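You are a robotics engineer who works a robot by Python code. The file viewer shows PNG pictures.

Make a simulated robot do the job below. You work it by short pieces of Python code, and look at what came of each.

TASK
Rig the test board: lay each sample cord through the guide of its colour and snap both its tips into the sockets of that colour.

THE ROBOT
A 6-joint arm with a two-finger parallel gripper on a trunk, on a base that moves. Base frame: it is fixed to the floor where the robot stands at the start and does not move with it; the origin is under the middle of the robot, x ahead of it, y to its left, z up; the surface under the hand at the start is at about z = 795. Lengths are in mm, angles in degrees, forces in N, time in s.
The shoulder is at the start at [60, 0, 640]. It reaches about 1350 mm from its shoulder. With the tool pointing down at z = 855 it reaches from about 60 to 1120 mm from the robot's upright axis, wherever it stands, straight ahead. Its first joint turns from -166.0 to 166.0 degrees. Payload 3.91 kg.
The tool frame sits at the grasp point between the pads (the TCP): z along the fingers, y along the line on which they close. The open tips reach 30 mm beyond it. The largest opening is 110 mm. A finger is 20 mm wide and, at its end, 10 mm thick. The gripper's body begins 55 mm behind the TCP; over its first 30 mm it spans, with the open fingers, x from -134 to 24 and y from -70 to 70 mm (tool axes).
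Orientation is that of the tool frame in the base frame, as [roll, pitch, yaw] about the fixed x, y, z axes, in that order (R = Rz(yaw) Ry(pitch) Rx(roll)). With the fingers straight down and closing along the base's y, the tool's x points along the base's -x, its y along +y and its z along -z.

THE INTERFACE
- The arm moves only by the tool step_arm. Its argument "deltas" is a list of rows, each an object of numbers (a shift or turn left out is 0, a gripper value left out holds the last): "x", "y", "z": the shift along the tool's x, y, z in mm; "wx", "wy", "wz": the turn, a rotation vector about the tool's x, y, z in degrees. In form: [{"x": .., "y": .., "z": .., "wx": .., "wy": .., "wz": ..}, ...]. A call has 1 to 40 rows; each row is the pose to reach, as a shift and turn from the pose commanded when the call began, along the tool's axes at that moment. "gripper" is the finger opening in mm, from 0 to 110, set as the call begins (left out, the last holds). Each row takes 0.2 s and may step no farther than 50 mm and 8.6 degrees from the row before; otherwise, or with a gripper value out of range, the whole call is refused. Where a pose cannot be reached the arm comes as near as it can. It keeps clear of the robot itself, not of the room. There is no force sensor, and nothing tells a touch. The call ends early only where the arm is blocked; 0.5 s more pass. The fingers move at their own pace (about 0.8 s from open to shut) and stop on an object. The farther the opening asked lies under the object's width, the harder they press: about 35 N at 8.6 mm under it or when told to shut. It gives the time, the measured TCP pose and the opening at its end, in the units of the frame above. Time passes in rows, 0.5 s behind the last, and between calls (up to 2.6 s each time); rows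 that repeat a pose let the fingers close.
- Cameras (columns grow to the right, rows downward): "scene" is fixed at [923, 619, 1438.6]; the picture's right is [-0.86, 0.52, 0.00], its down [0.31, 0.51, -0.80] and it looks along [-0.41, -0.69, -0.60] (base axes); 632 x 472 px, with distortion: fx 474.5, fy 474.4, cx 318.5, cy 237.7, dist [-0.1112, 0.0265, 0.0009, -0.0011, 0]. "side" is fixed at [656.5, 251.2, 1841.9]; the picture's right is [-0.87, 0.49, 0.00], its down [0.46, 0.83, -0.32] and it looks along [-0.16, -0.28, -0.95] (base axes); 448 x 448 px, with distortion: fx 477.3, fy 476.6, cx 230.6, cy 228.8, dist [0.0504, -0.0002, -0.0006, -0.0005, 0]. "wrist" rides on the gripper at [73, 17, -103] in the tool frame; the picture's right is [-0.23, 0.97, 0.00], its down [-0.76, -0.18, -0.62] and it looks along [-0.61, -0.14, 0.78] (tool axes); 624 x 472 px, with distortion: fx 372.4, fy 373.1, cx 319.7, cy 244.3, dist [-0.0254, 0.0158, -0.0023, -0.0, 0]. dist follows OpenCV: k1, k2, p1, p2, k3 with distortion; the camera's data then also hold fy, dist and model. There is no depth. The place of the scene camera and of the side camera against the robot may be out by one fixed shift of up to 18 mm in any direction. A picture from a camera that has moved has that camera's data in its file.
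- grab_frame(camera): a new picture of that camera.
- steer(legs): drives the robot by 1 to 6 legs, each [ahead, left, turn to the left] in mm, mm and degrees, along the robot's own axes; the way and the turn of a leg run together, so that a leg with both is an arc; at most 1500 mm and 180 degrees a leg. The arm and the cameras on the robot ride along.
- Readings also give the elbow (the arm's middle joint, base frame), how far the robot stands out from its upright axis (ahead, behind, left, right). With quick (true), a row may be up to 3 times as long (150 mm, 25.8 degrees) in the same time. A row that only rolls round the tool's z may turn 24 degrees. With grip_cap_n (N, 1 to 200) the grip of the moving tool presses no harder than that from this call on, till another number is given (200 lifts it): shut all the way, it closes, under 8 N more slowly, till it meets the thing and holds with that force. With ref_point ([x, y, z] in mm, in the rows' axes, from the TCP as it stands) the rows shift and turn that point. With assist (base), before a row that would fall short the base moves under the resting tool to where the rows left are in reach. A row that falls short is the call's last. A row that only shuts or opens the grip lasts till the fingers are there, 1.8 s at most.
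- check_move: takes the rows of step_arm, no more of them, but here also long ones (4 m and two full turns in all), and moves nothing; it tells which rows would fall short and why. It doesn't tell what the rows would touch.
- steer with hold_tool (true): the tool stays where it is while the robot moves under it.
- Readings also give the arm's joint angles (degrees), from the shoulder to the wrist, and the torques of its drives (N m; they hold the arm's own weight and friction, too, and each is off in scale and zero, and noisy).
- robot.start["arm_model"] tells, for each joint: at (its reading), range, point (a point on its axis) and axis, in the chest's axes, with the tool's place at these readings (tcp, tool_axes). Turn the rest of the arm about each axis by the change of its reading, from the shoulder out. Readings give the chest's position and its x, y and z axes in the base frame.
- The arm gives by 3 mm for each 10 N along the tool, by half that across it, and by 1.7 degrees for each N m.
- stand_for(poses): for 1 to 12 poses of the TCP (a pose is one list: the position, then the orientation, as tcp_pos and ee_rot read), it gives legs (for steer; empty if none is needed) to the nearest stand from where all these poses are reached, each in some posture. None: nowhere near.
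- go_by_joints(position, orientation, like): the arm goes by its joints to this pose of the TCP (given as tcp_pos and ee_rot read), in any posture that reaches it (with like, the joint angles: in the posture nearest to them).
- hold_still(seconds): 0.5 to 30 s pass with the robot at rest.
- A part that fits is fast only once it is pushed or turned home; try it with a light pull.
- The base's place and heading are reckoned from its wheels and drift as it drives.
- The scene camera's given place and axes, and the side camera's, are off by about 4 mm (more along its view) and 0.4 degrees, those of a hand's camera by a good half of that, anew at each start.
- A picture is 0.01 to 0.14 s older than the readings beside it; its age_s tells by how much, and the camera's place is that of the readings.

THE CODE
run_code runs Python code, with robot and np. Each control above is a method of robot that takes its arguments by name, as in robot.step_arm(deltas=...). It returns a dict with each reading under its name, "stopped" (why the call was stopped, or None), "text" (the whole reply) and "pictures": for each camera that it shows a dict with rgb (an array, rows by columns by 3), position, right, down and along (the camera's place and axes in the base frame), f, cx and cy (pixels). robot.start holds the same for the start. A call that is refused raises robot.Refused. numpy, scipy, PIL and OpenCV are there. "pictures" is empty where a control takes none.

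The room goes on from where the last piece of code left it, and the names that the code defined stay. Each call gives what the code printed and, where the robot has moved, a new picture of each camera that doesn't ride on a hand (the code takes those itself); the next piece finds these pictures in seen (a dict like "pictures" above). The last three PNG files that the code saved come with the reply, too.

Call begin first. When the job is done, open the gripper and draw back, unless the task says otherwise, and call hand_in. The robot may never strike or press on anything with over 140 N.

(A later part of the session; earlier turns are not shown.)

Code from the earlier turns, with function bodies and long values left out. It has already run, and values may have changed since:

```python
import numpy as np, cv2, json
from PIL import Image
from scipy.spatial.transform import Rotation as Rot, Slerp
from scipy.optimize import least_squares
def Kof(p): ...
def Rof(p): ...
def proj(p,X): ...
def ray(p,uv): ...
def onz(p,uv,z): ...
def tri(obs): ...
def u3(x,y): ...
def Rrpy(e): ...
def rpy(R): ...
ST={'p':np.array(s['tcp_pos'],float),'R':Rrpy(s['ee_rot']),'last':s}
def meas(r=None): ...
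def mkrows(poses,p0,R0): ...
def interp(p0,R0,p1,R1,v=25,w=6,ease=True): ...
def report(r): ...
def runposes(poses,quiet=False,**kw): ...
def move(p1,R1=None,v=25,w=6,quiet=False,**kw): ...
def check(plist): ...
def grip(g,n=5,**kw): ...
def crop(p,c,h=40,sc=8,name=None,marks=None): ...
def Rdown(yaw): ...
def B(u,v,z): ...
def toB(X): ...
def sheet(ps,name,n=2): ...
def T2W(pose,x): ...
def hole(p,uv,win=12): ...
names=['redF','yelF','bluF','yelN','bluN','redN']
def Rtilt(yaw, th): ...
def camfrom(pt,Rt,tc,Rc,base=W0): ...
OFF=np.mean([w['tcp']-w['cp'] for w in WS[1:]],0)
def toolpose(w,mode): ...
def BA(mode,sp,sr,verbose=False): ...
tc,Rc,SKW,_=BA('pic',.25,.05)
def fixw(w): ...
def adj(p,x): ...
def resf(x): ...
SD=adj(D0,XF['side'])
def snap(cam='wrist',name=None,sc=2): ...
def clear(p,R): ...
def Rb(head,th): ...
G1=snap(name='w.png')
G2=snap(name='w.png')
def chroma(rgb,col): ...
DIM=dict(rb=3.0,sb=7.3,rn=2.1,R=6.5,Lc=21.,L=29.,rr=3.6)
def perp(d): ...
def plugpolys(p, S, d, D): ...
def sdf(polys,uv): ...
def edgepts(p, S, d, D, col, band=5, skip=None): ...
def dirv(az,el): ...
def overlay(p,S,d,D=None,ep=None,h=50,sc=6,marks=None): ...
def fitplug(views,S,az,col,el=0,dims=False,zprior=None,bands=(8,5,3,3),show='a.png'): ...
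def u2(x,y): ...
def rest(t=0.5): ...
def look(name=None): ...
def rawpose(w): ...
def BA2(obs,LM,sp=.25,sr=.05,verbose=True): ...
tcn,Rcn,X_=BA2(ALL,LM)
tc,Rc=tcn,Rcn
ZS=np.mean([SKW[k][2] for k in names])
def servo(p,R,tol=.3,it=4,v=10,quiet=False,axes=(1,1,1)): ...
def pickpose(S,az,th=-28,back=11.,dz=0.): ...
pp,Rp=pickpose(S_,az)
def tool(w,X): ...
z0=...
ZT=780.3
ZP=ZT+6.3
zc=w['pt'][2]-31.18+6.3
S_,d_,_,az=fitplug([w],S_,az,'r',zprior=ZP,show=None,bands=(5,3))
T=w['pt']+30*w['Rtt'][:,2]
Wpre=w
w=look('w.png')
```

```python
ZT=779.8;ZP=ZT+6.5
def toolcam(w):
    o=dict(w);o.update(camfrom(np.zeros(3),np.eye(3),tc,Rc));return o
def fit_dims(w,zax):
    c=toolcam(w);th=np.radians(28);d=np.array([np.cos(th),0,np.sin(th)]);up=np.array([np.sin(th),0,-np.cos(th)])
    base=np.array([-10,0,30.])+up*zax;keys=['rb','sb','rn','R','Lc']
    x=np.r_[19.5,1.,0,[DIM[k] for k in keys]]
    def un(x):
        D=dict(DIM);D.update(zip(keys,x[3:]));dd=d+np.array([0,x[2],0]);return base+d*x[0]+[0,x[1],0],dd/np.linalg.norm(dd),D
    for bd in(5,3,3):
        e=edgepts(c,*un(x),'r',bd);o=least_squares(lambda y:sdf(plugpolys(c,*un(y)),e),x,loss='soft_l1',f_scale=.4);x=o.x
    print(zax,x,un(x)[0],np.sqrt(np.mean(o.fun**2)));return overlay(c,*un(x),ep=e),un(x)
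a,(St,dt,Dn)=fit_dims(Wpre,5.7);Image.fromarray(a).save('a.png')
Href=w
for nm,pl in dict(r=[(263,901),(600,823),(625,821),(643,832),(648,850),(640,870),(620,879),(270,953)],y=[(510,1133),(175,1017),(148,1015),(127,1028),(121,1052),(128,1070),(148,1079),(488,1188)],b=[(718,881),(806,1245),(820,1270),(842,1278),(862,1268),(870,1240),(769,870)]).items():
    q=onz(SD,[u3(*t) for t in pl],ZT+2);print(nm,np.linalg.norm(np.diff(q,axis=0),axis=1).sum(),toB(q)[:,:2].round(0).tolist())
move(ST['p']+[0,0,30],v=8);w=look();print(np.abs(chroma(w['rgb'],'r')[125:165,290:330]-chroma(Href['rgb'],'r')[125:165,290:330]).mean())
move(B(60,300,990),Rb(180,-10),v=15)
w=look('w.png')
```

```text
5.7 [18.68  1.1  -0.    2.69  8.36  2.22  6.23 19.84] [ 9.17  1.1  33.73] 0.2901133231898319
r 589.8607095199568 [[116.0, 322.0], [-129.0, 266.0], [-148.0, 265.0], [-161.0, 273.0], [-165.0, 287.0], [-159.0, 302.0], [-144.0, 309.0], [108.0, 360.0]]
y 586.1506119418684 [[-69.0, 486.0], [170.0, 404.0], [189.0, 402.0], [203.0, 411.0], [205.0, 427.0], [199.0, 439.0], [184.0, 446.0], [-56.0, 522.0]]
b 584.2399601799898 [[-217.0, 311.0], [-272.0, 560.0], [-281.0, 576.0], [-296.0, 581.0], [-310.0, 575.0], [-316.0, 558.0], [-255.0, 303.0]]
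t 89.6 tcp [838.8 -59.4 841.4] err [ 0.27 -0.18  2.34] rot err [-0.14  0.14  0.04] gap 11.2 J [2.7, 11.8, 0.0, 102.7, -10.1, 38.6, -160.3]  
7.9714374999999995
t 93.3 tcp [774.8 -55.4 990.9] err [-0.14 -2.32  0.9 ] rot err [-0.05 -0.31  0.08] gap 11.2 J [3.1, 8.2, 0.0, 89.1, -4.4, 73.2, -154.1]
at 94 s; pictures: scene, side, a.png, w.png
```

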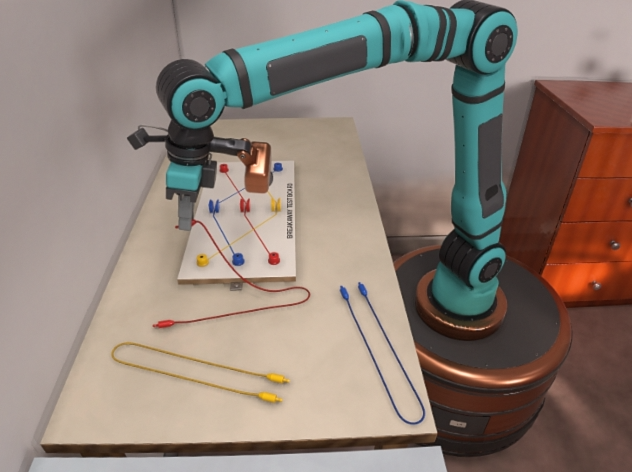

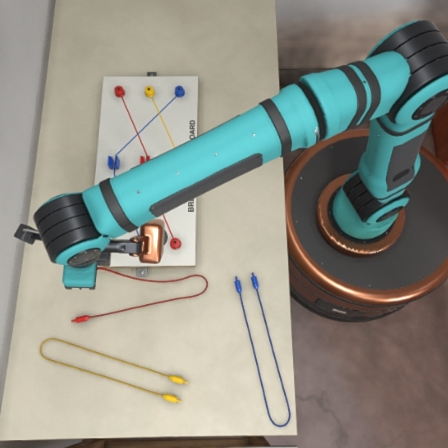

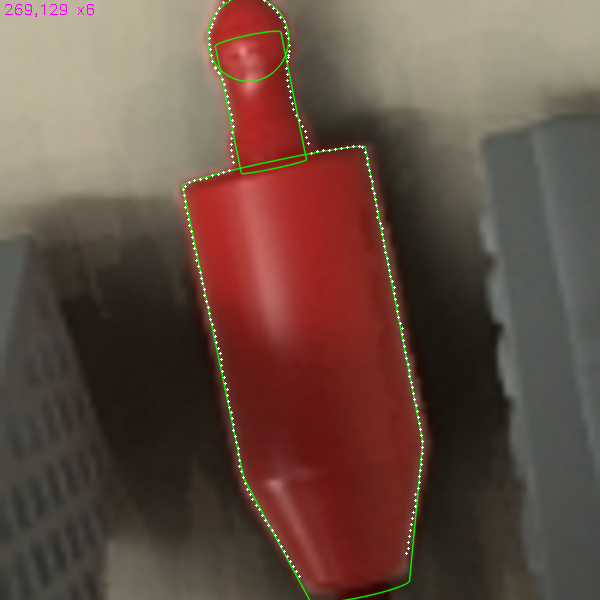

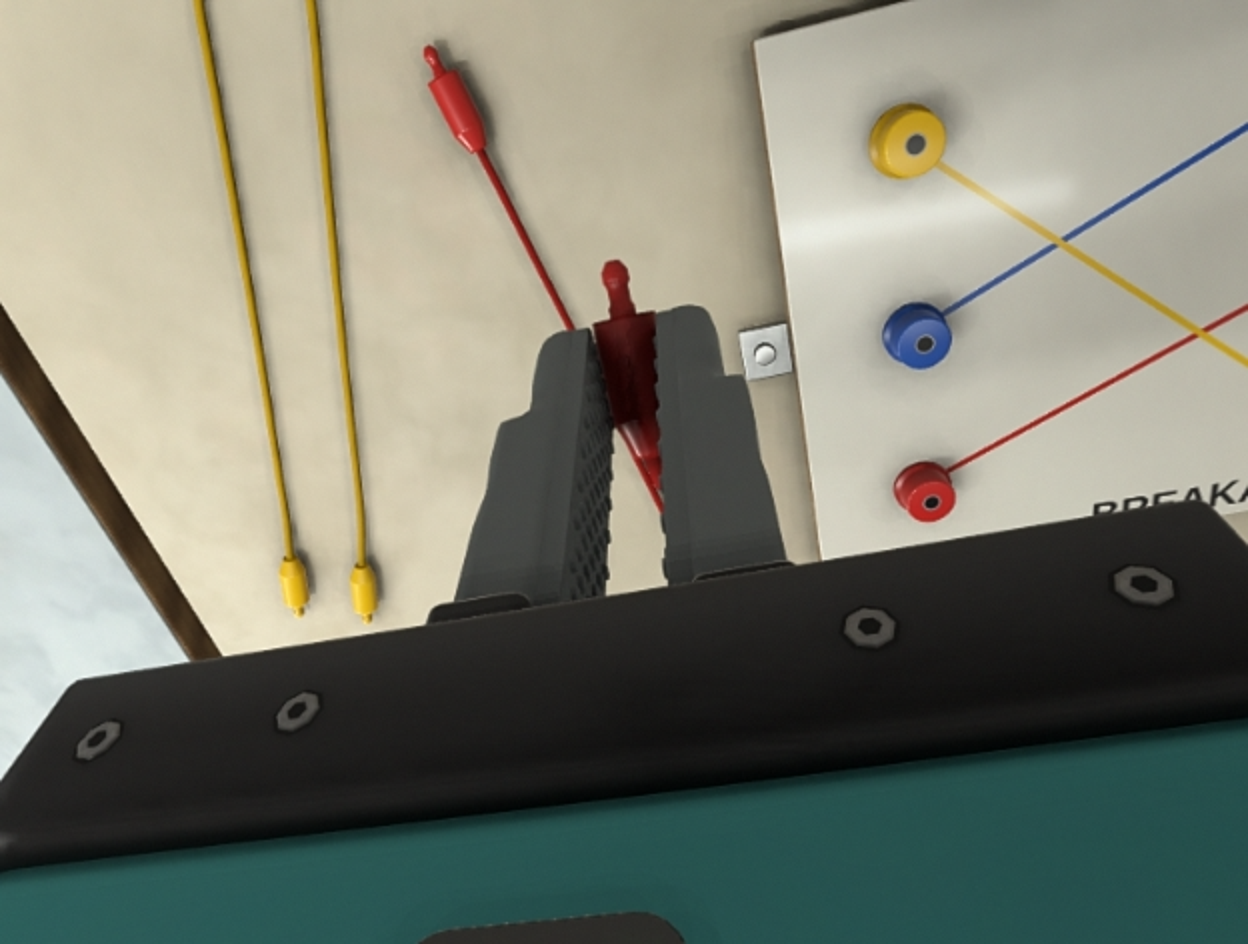

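```python
DIM.update(rb=2.69,sb=8.36,rn=2.22,R=6.23,Lc=19.84,L=27.8,rr=3.5)
def path(wps,v=12,w=5,**kw):
    poses=[];p0,R0=ST['p'],ST['R']
    for p1,R1 in wps:
        poses+=interp(p0,R0,p1,R1,v,w,ease=False);p0,R0=p1,R1
    poses=[(ST['p']*.6+poses[0][0]*.4,ST['R'])]+poses+[poses[-1]]
    return runposes(poses,**kw)
def views(name='v.png',c=None,h=110,sc=4):
    c=B(0,80,800) if c is None else c
    a,b=snap('scene'),snap('side')
    sheet([crop(a,proj(a,c)[0],h,sc),crop(b,proj(b,c)[0],h,sc)],name);return a,b
path([(B(-25,250,990),Rb(130,-10)),(B(-30,160,950),Rb(100,-10)),(B(-8,70,905),Rb(95,-10)),(B(0,10,885),Rb(90,-10))])
w=look('w.png');views();
```

```text
t 102.0 tcp [ 585.  -279.4  886. ] err [-0.17  1.03  1.  ] rot err [0.05 0.09 0.25] gap 11.2 J [24.8, 1.5, 0.0, 108.1, -10.5, 71.0, -83.4]
at 103 s; pictures: scene, side, w.png, v.png
```

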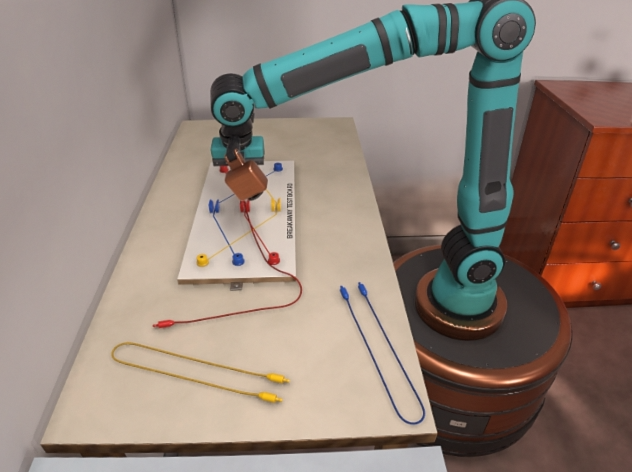

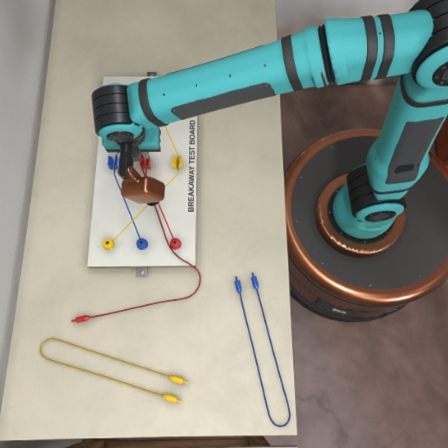

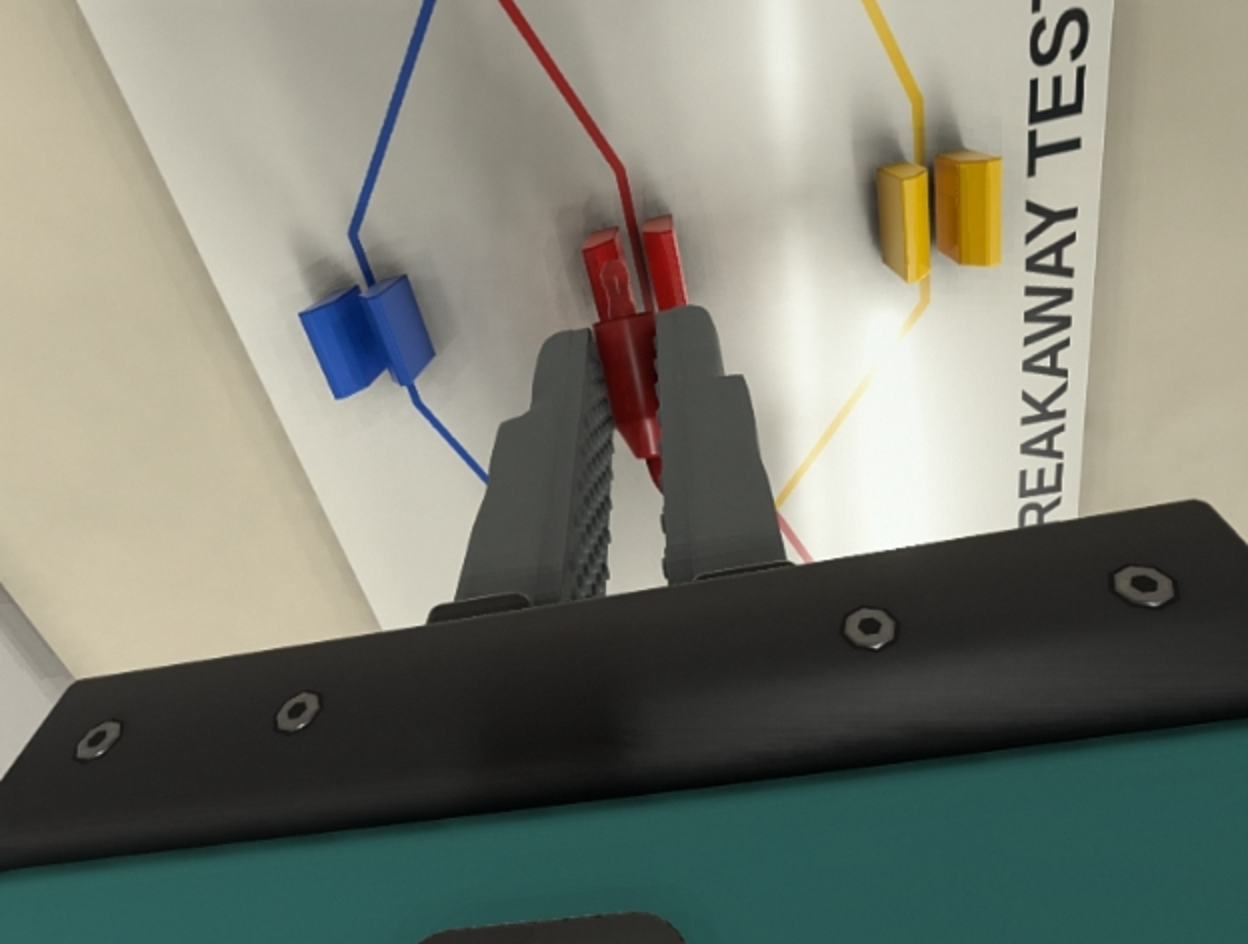

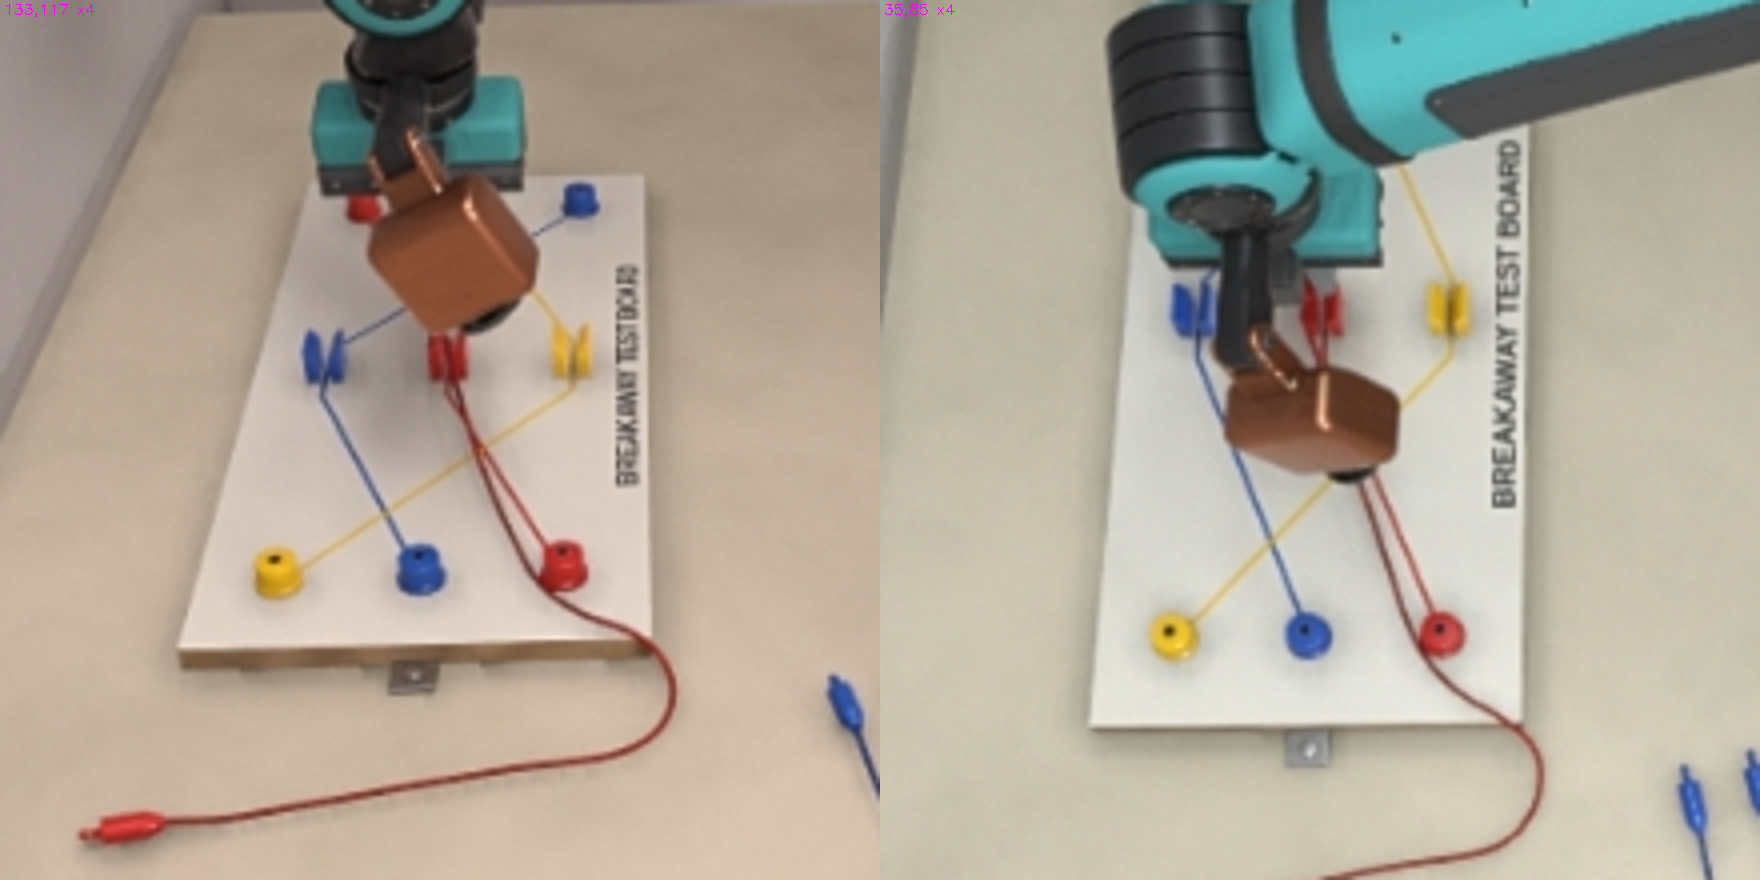

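```python
G1f,G2f=fixw(G1),fixw(G2)
for a,b in [((632,183),(650,250)),((595,25),(612,82)),((627,17),(648,71)),((660,7),(688,60)),((417,236),(413,305)),((284,203),(262,287))]:
    X,e=tri([(G1f,u2(*a)),(G2f,u2(*b))]);print(toB(X),e)
path([(B(3,-25,870),Rb(90,-10)),(B(5,-40,852),Rb(90,-10)),(B(6,-70,848),Rb(90,-10))],v=8)
w=look('w.png');views();
```

```text
[ 10.48  18.88 817.48] [1.4, 1.6]
[ 10.92  -4.51 791.43] [2.0, 2.4]
[  3.46  -2.77 789.86] [2.1, 2.4]
[ -4.6   -4.28 790.87] [2.6, 3.0]
[ 69.39  20.33 817.21] [1.3, 1.5]
[ 91.63  -4.52 816.92] [0.6, 0.7]
t 105.6 tcp [ 552.4 -353.9  850.7] err [-0.3  -0.11  2.7 ] rot err [0.13 0.04 0.25] gap 11.2 J [32.4, 3.1, 0.0, 110.2, -10.8, 66.0, -90.2]
at 106 s; pictures: scene, side, w.png, v.png
```

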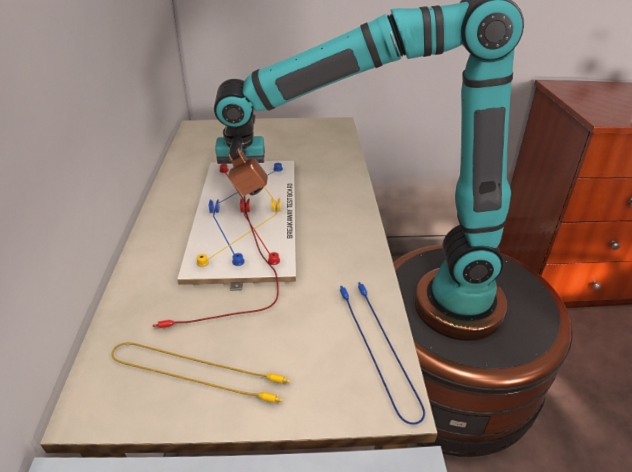

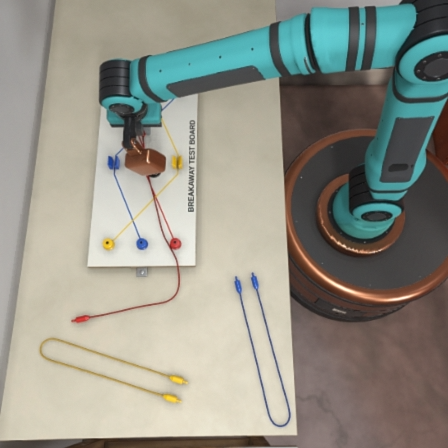

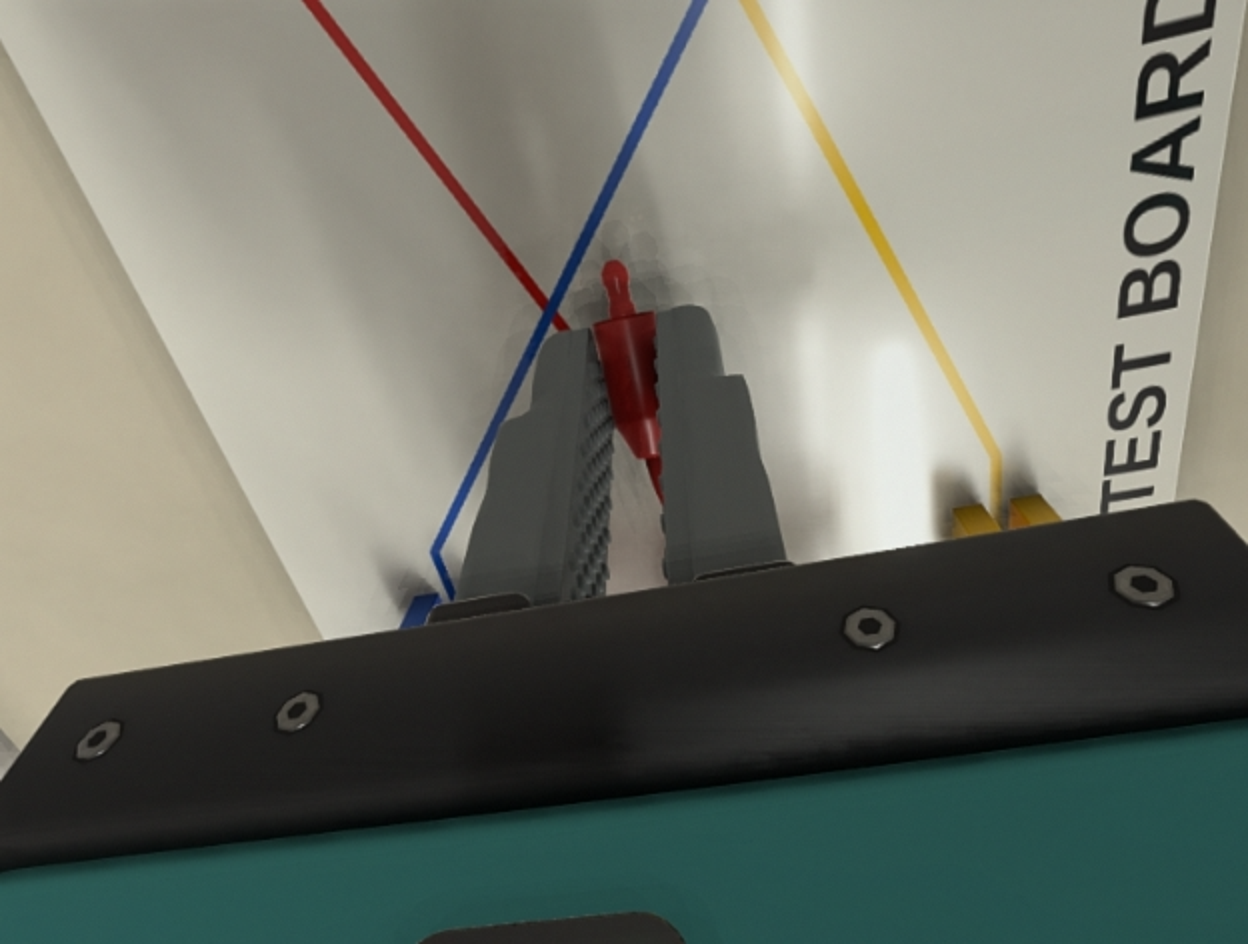

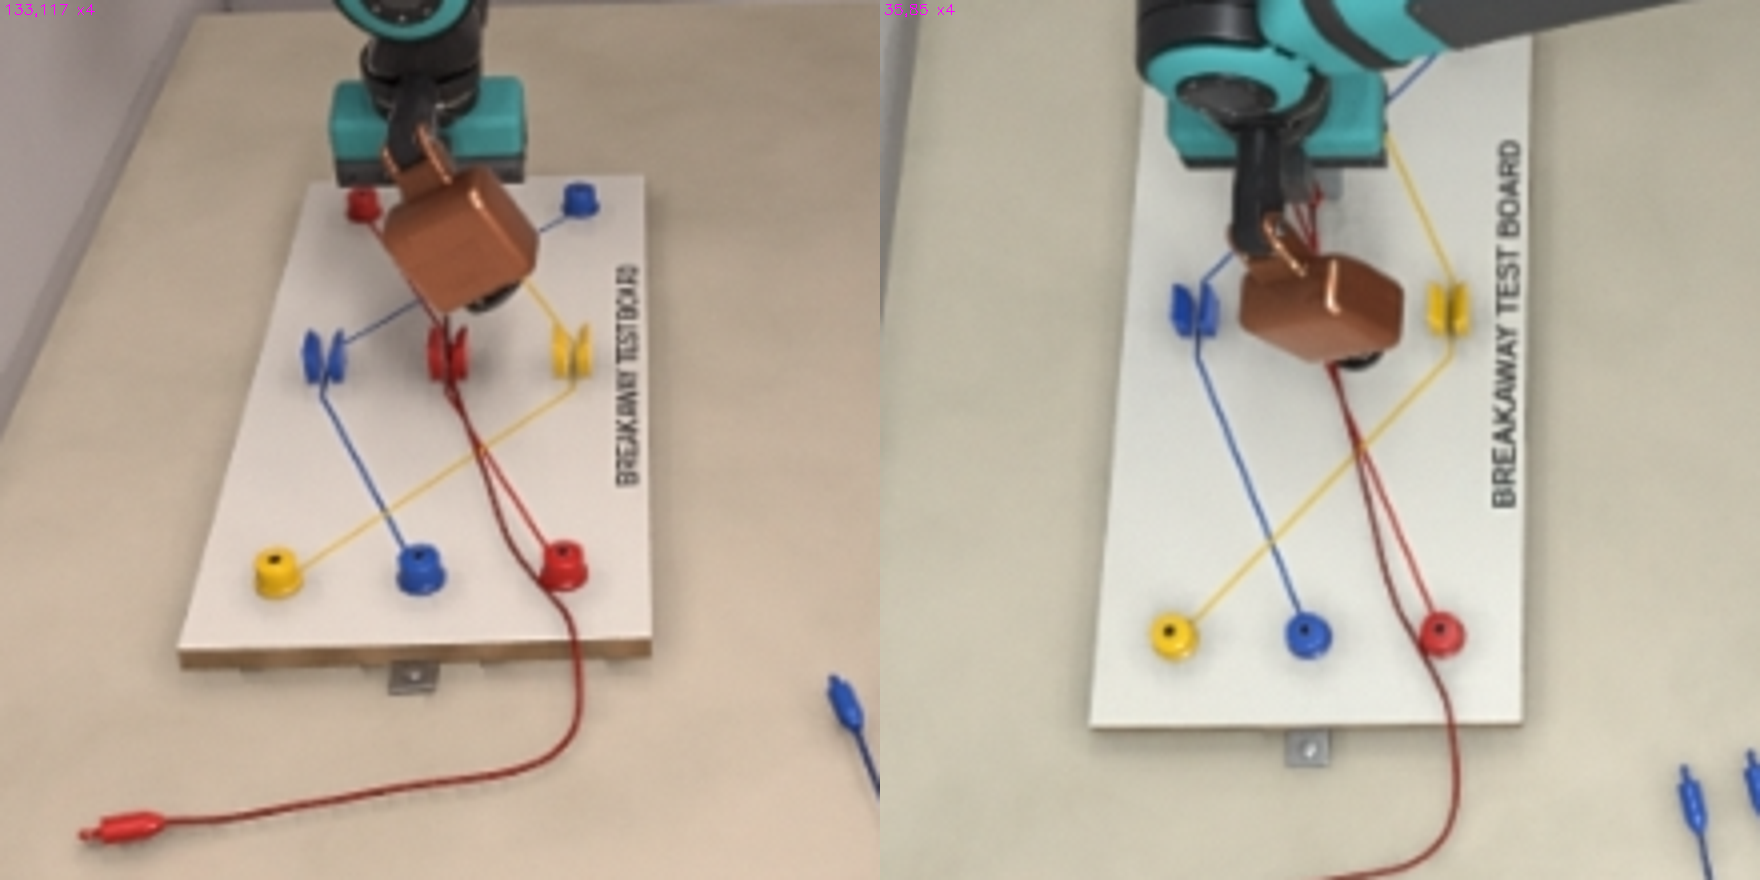

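```python
def inhand(w,col,th=28,zax=5.7,show='a.png',x0=(18.7,0,0)):
    c=toolcam(w);t=np.radians(th);d=np.array([np.cos(t),0,np.sin(t)]);up=np.array([np.sin(t),0,-np.cos(t)])
    base=np.array([-10,0,30.])+up*zax;x=np.array(x0,float)
    def un(x):
        dd=d+np.array([0,x[2],0]);return base+d*x[0]+[0,x[1],0],dd/np.linalg.norm(dd),DIM
    for bd in(7,4,3):
        S,dd,_=un(x);a=proj(c,S-dd*1.5)[0];n=proj(c,S+dd*5)[0]-a
        e=edgepts(c,*un(x),col,bd,skip=lambda q:(q-a)@n<0 or ((q-a)@n/np.linalg.norm(n)<8 and (q-a)[0]>10))
        o=least_squares(lambda y:np.r_[sdf(plugpolys(c,*un(y)),e),y[2]*100],x,loss='soft_l1',f_scale=.4);x=o.x
    S,dd,_=un(x);print('inhand',x,'S',S,'rms',np.sqrt(np.mean(o.fun**2)).round(2),len(e))
    if show: Image.fromarray(overlay(c,S+dd*0,dd,ep=e,h=60,sc=5)).save(show)
    return S,dd
St,dt=inhand(Href,'r');St,dt=inhand(w,'r')
def ballpose(X,R): return X-R@(St+dt*DIM['sb']),R
wps=[ballpose(B(20,-130,825),Rb(95,0)),ballpose(B(55,-175,840),Rb(100,30)),ballpose(B(75,-200,835),Rb(100,62))]
for q in wps: print(toB(q[0]),clear(*q))
check(wps)
path(wps[:2],v=8,w=4);views();
```

```text
inhand [18.11 -0.24 -0.  ] S [ 8.67 -0.24 33.47] rms 0.36 83
inhand [18.07 -0.21 -0.  ] S [ 8.63 -0.21 33.45] rms 0.38 83
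[  18.38 -114.07  862.37] {'lamp': ([-3.0, 13.0, 907.0], 'umax', 27), 'cam': ([17.0, -193.0, 957.0], 'umax', 17), 'body': ([86.0, -84.0, 917.0], 'umax', 90)}
[  55.61 -179.79  880.37] {'lamp': ([55.0, -175.0, 952.0], 'umax', 66), 'cam': ([68.0, -295.0, 923.0], 'umax', 70), 'body': ([133.0, -215.0, 916.0], 'umax', 137)}
[  79.2  -225.14  866.68] {'lamp': ([85.0, -259.0, 930.0], 'umax', 103), 'cam': ([95.0, -371.0, 832.0], 'umax', 95), 'body': ([159.0, -272.0, 871.0], 'umax', 166)}
every row is in reach
t 110.1 tcp [ 544.5 -473.7  881.5] err [-0.12  0.3   1.13] rot err [-0.12 -0.05  0.01] gap 11.2 J [51.6, 14.5, 0.0, 95.1, 24.7, 88.0, -128.3]
at 111 s; pictures: scene, side, a.png, v.png
```

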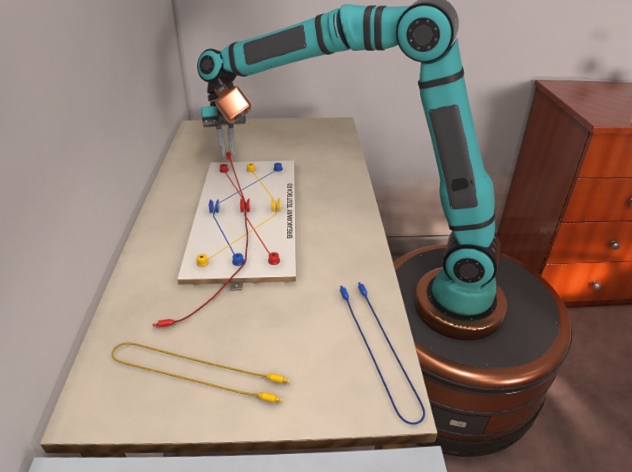

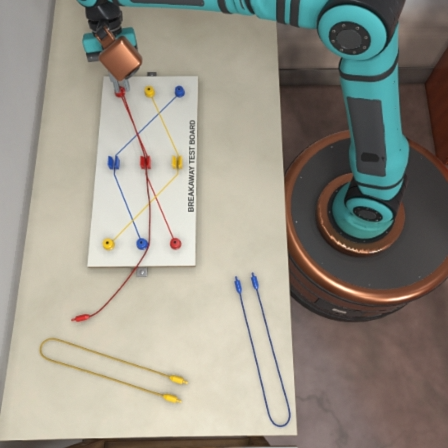

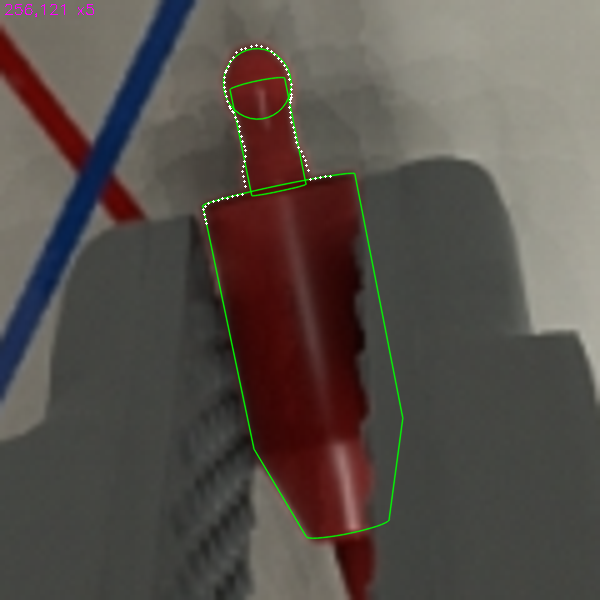

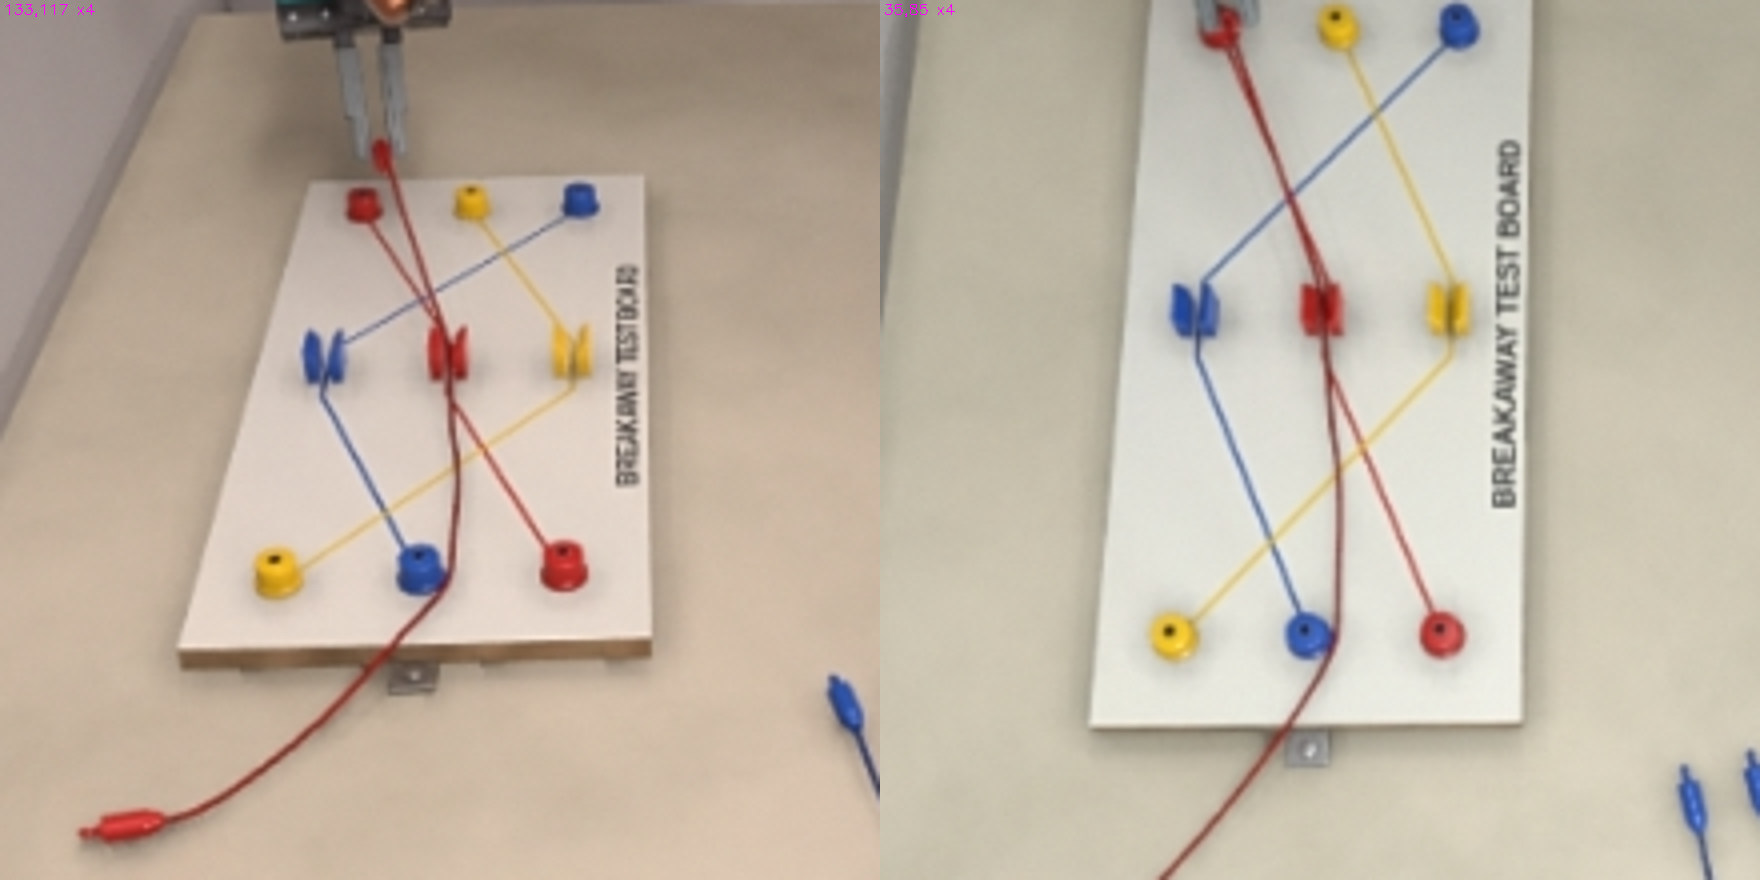

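```python
RI=Rb(100,62);H=SKW['redF'].copy();H[2]=ZS
q=ballpose(H+[0,0,17]-OFF,RI)
move(*q,v=6,w=3)
w=look('w.png');views();
print('ball',toB(w['pt']+w['Rtt']@(St+dt*DIM['sb'])),'axis',w['Rtt']@dt)
sheet([crop(w,(310,130),70,6,marks=proj(w,[H,H+[0,0,10]]))],'a.png',1)
```

```text
t 114.6 tcp [ 544.3 -525.2  860.7] err [-0.69  0.36  2.62] rot err [-0.08  0.08  0.05] gap 11.2 J [58.5, 25.8, 0.0, 89.5, 45.1, 108.2, -133.7]  
ball [  76.62 -201.24  827.42] axis [ 0. -0. -1.]
at 115 s; pictures: scene, side, w.png, v.png, a.png
```

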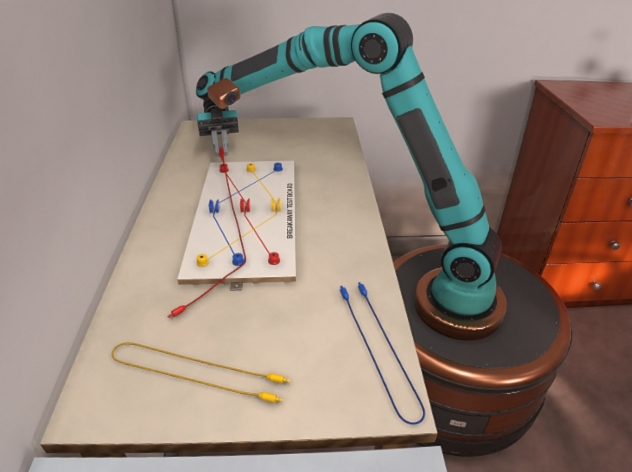

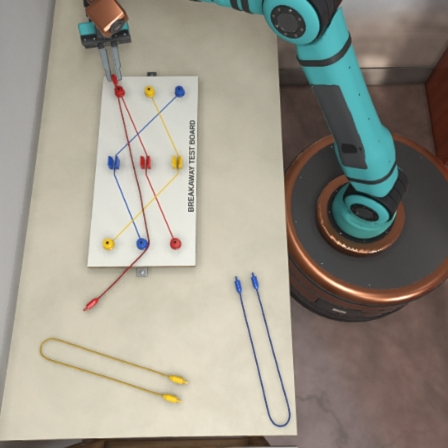

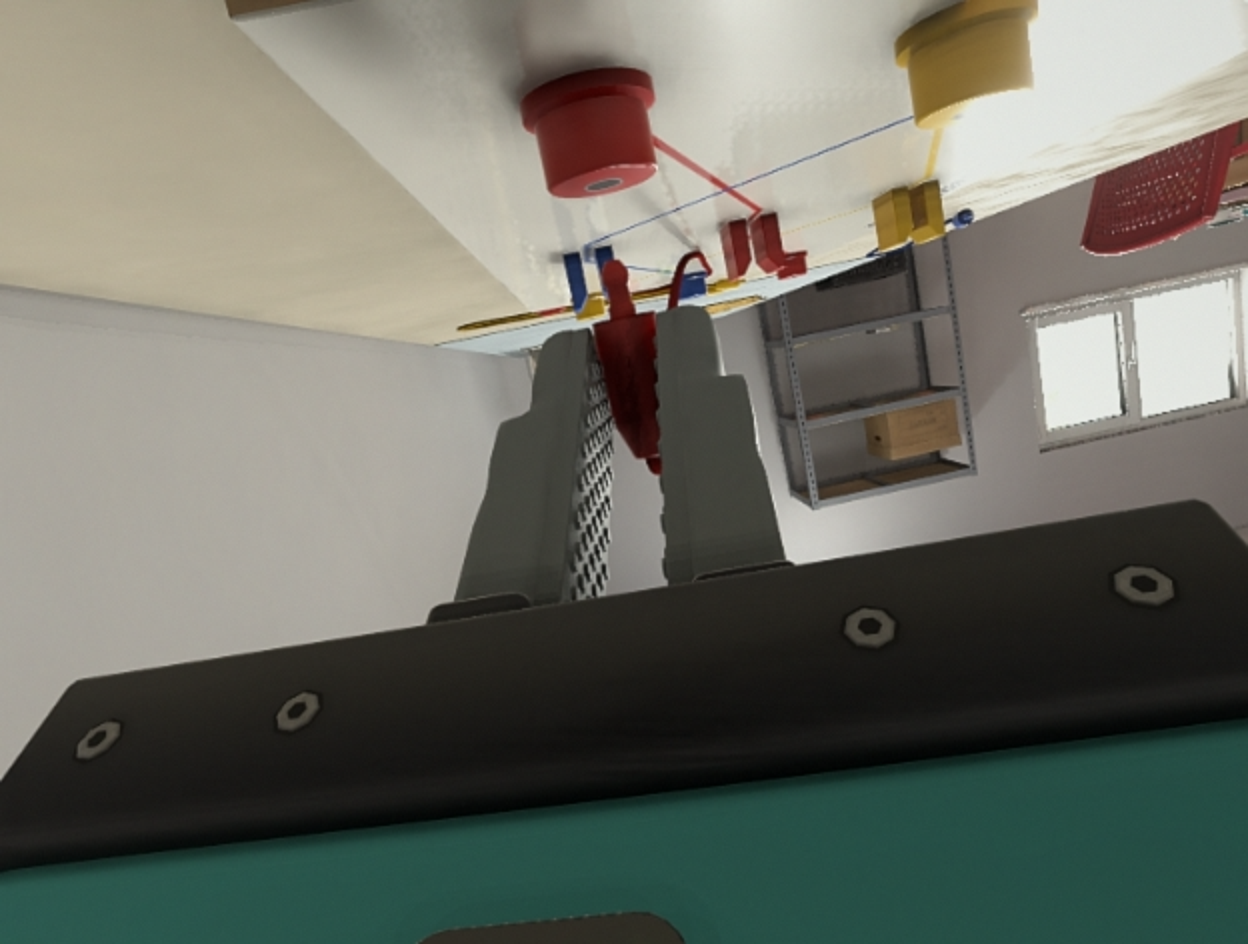

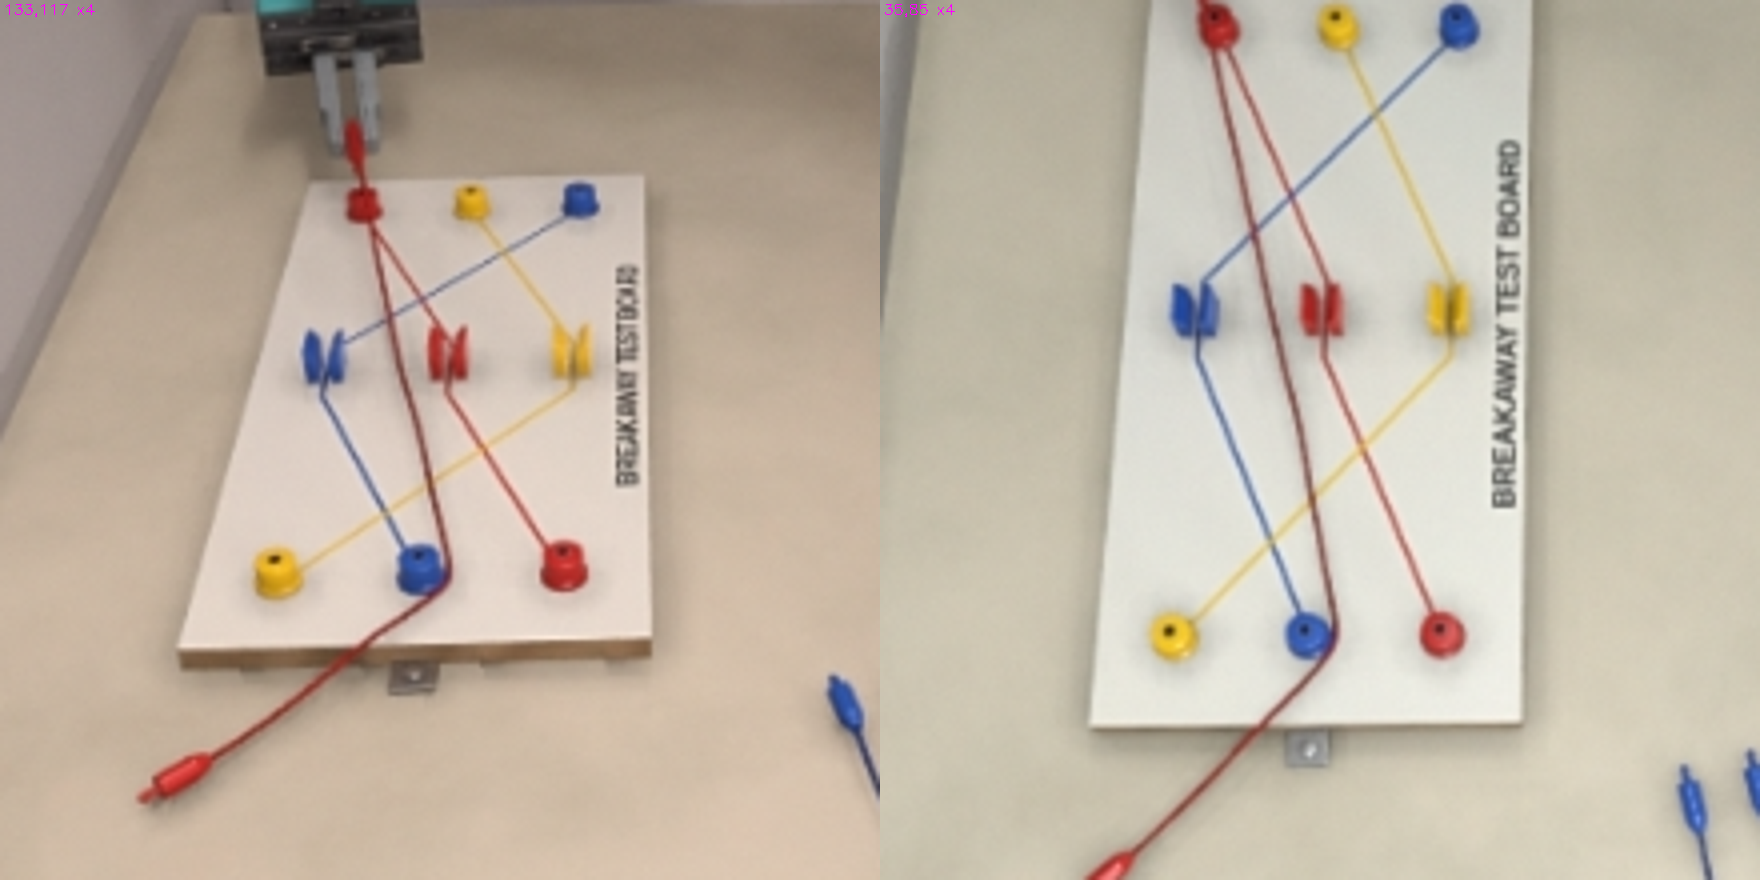

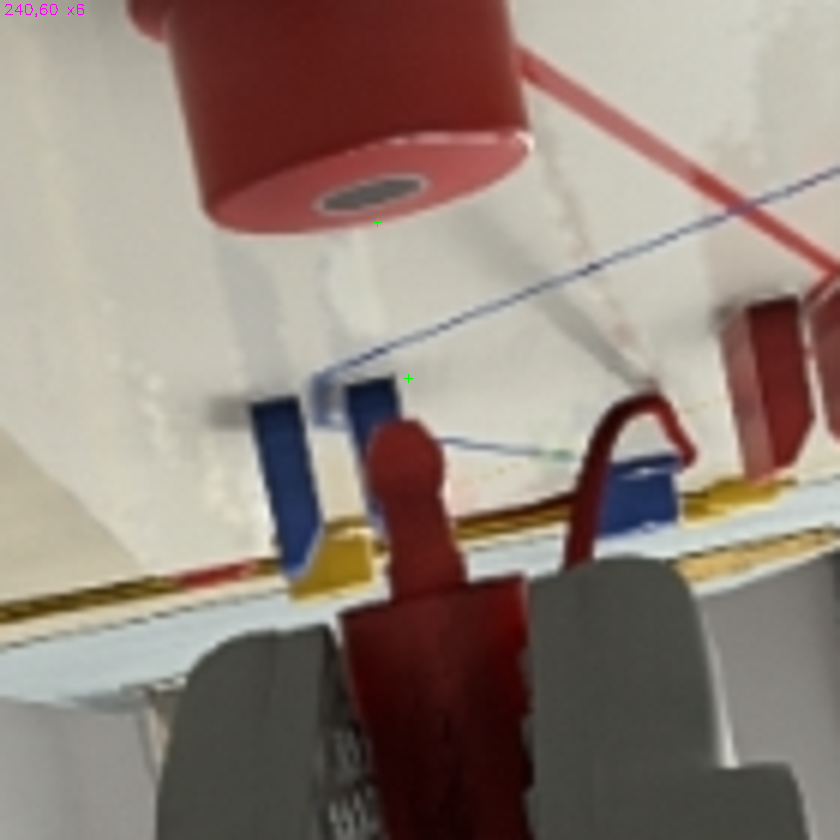

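```python
RI2=Rb(95,50)
wps=[ballpose(B(70,-200,875),RI),ballpose(B(14,-212,880),RI2)]
path(wps,v=7,w=3);rest(1);views();w=look('w.png')
```

```text
t 119.1 tcp [ 483.9 -499.8  917. ] err [-1.41 -0.28  0.71] rot err [ 0.3  -0.06 -0.06] gap 11.2 J [60.8, 15.9, 0.0, 94.3, 38.6, 102.7, -130.4]
at 121 s; pictures: scene, side, v.png, w.png
```

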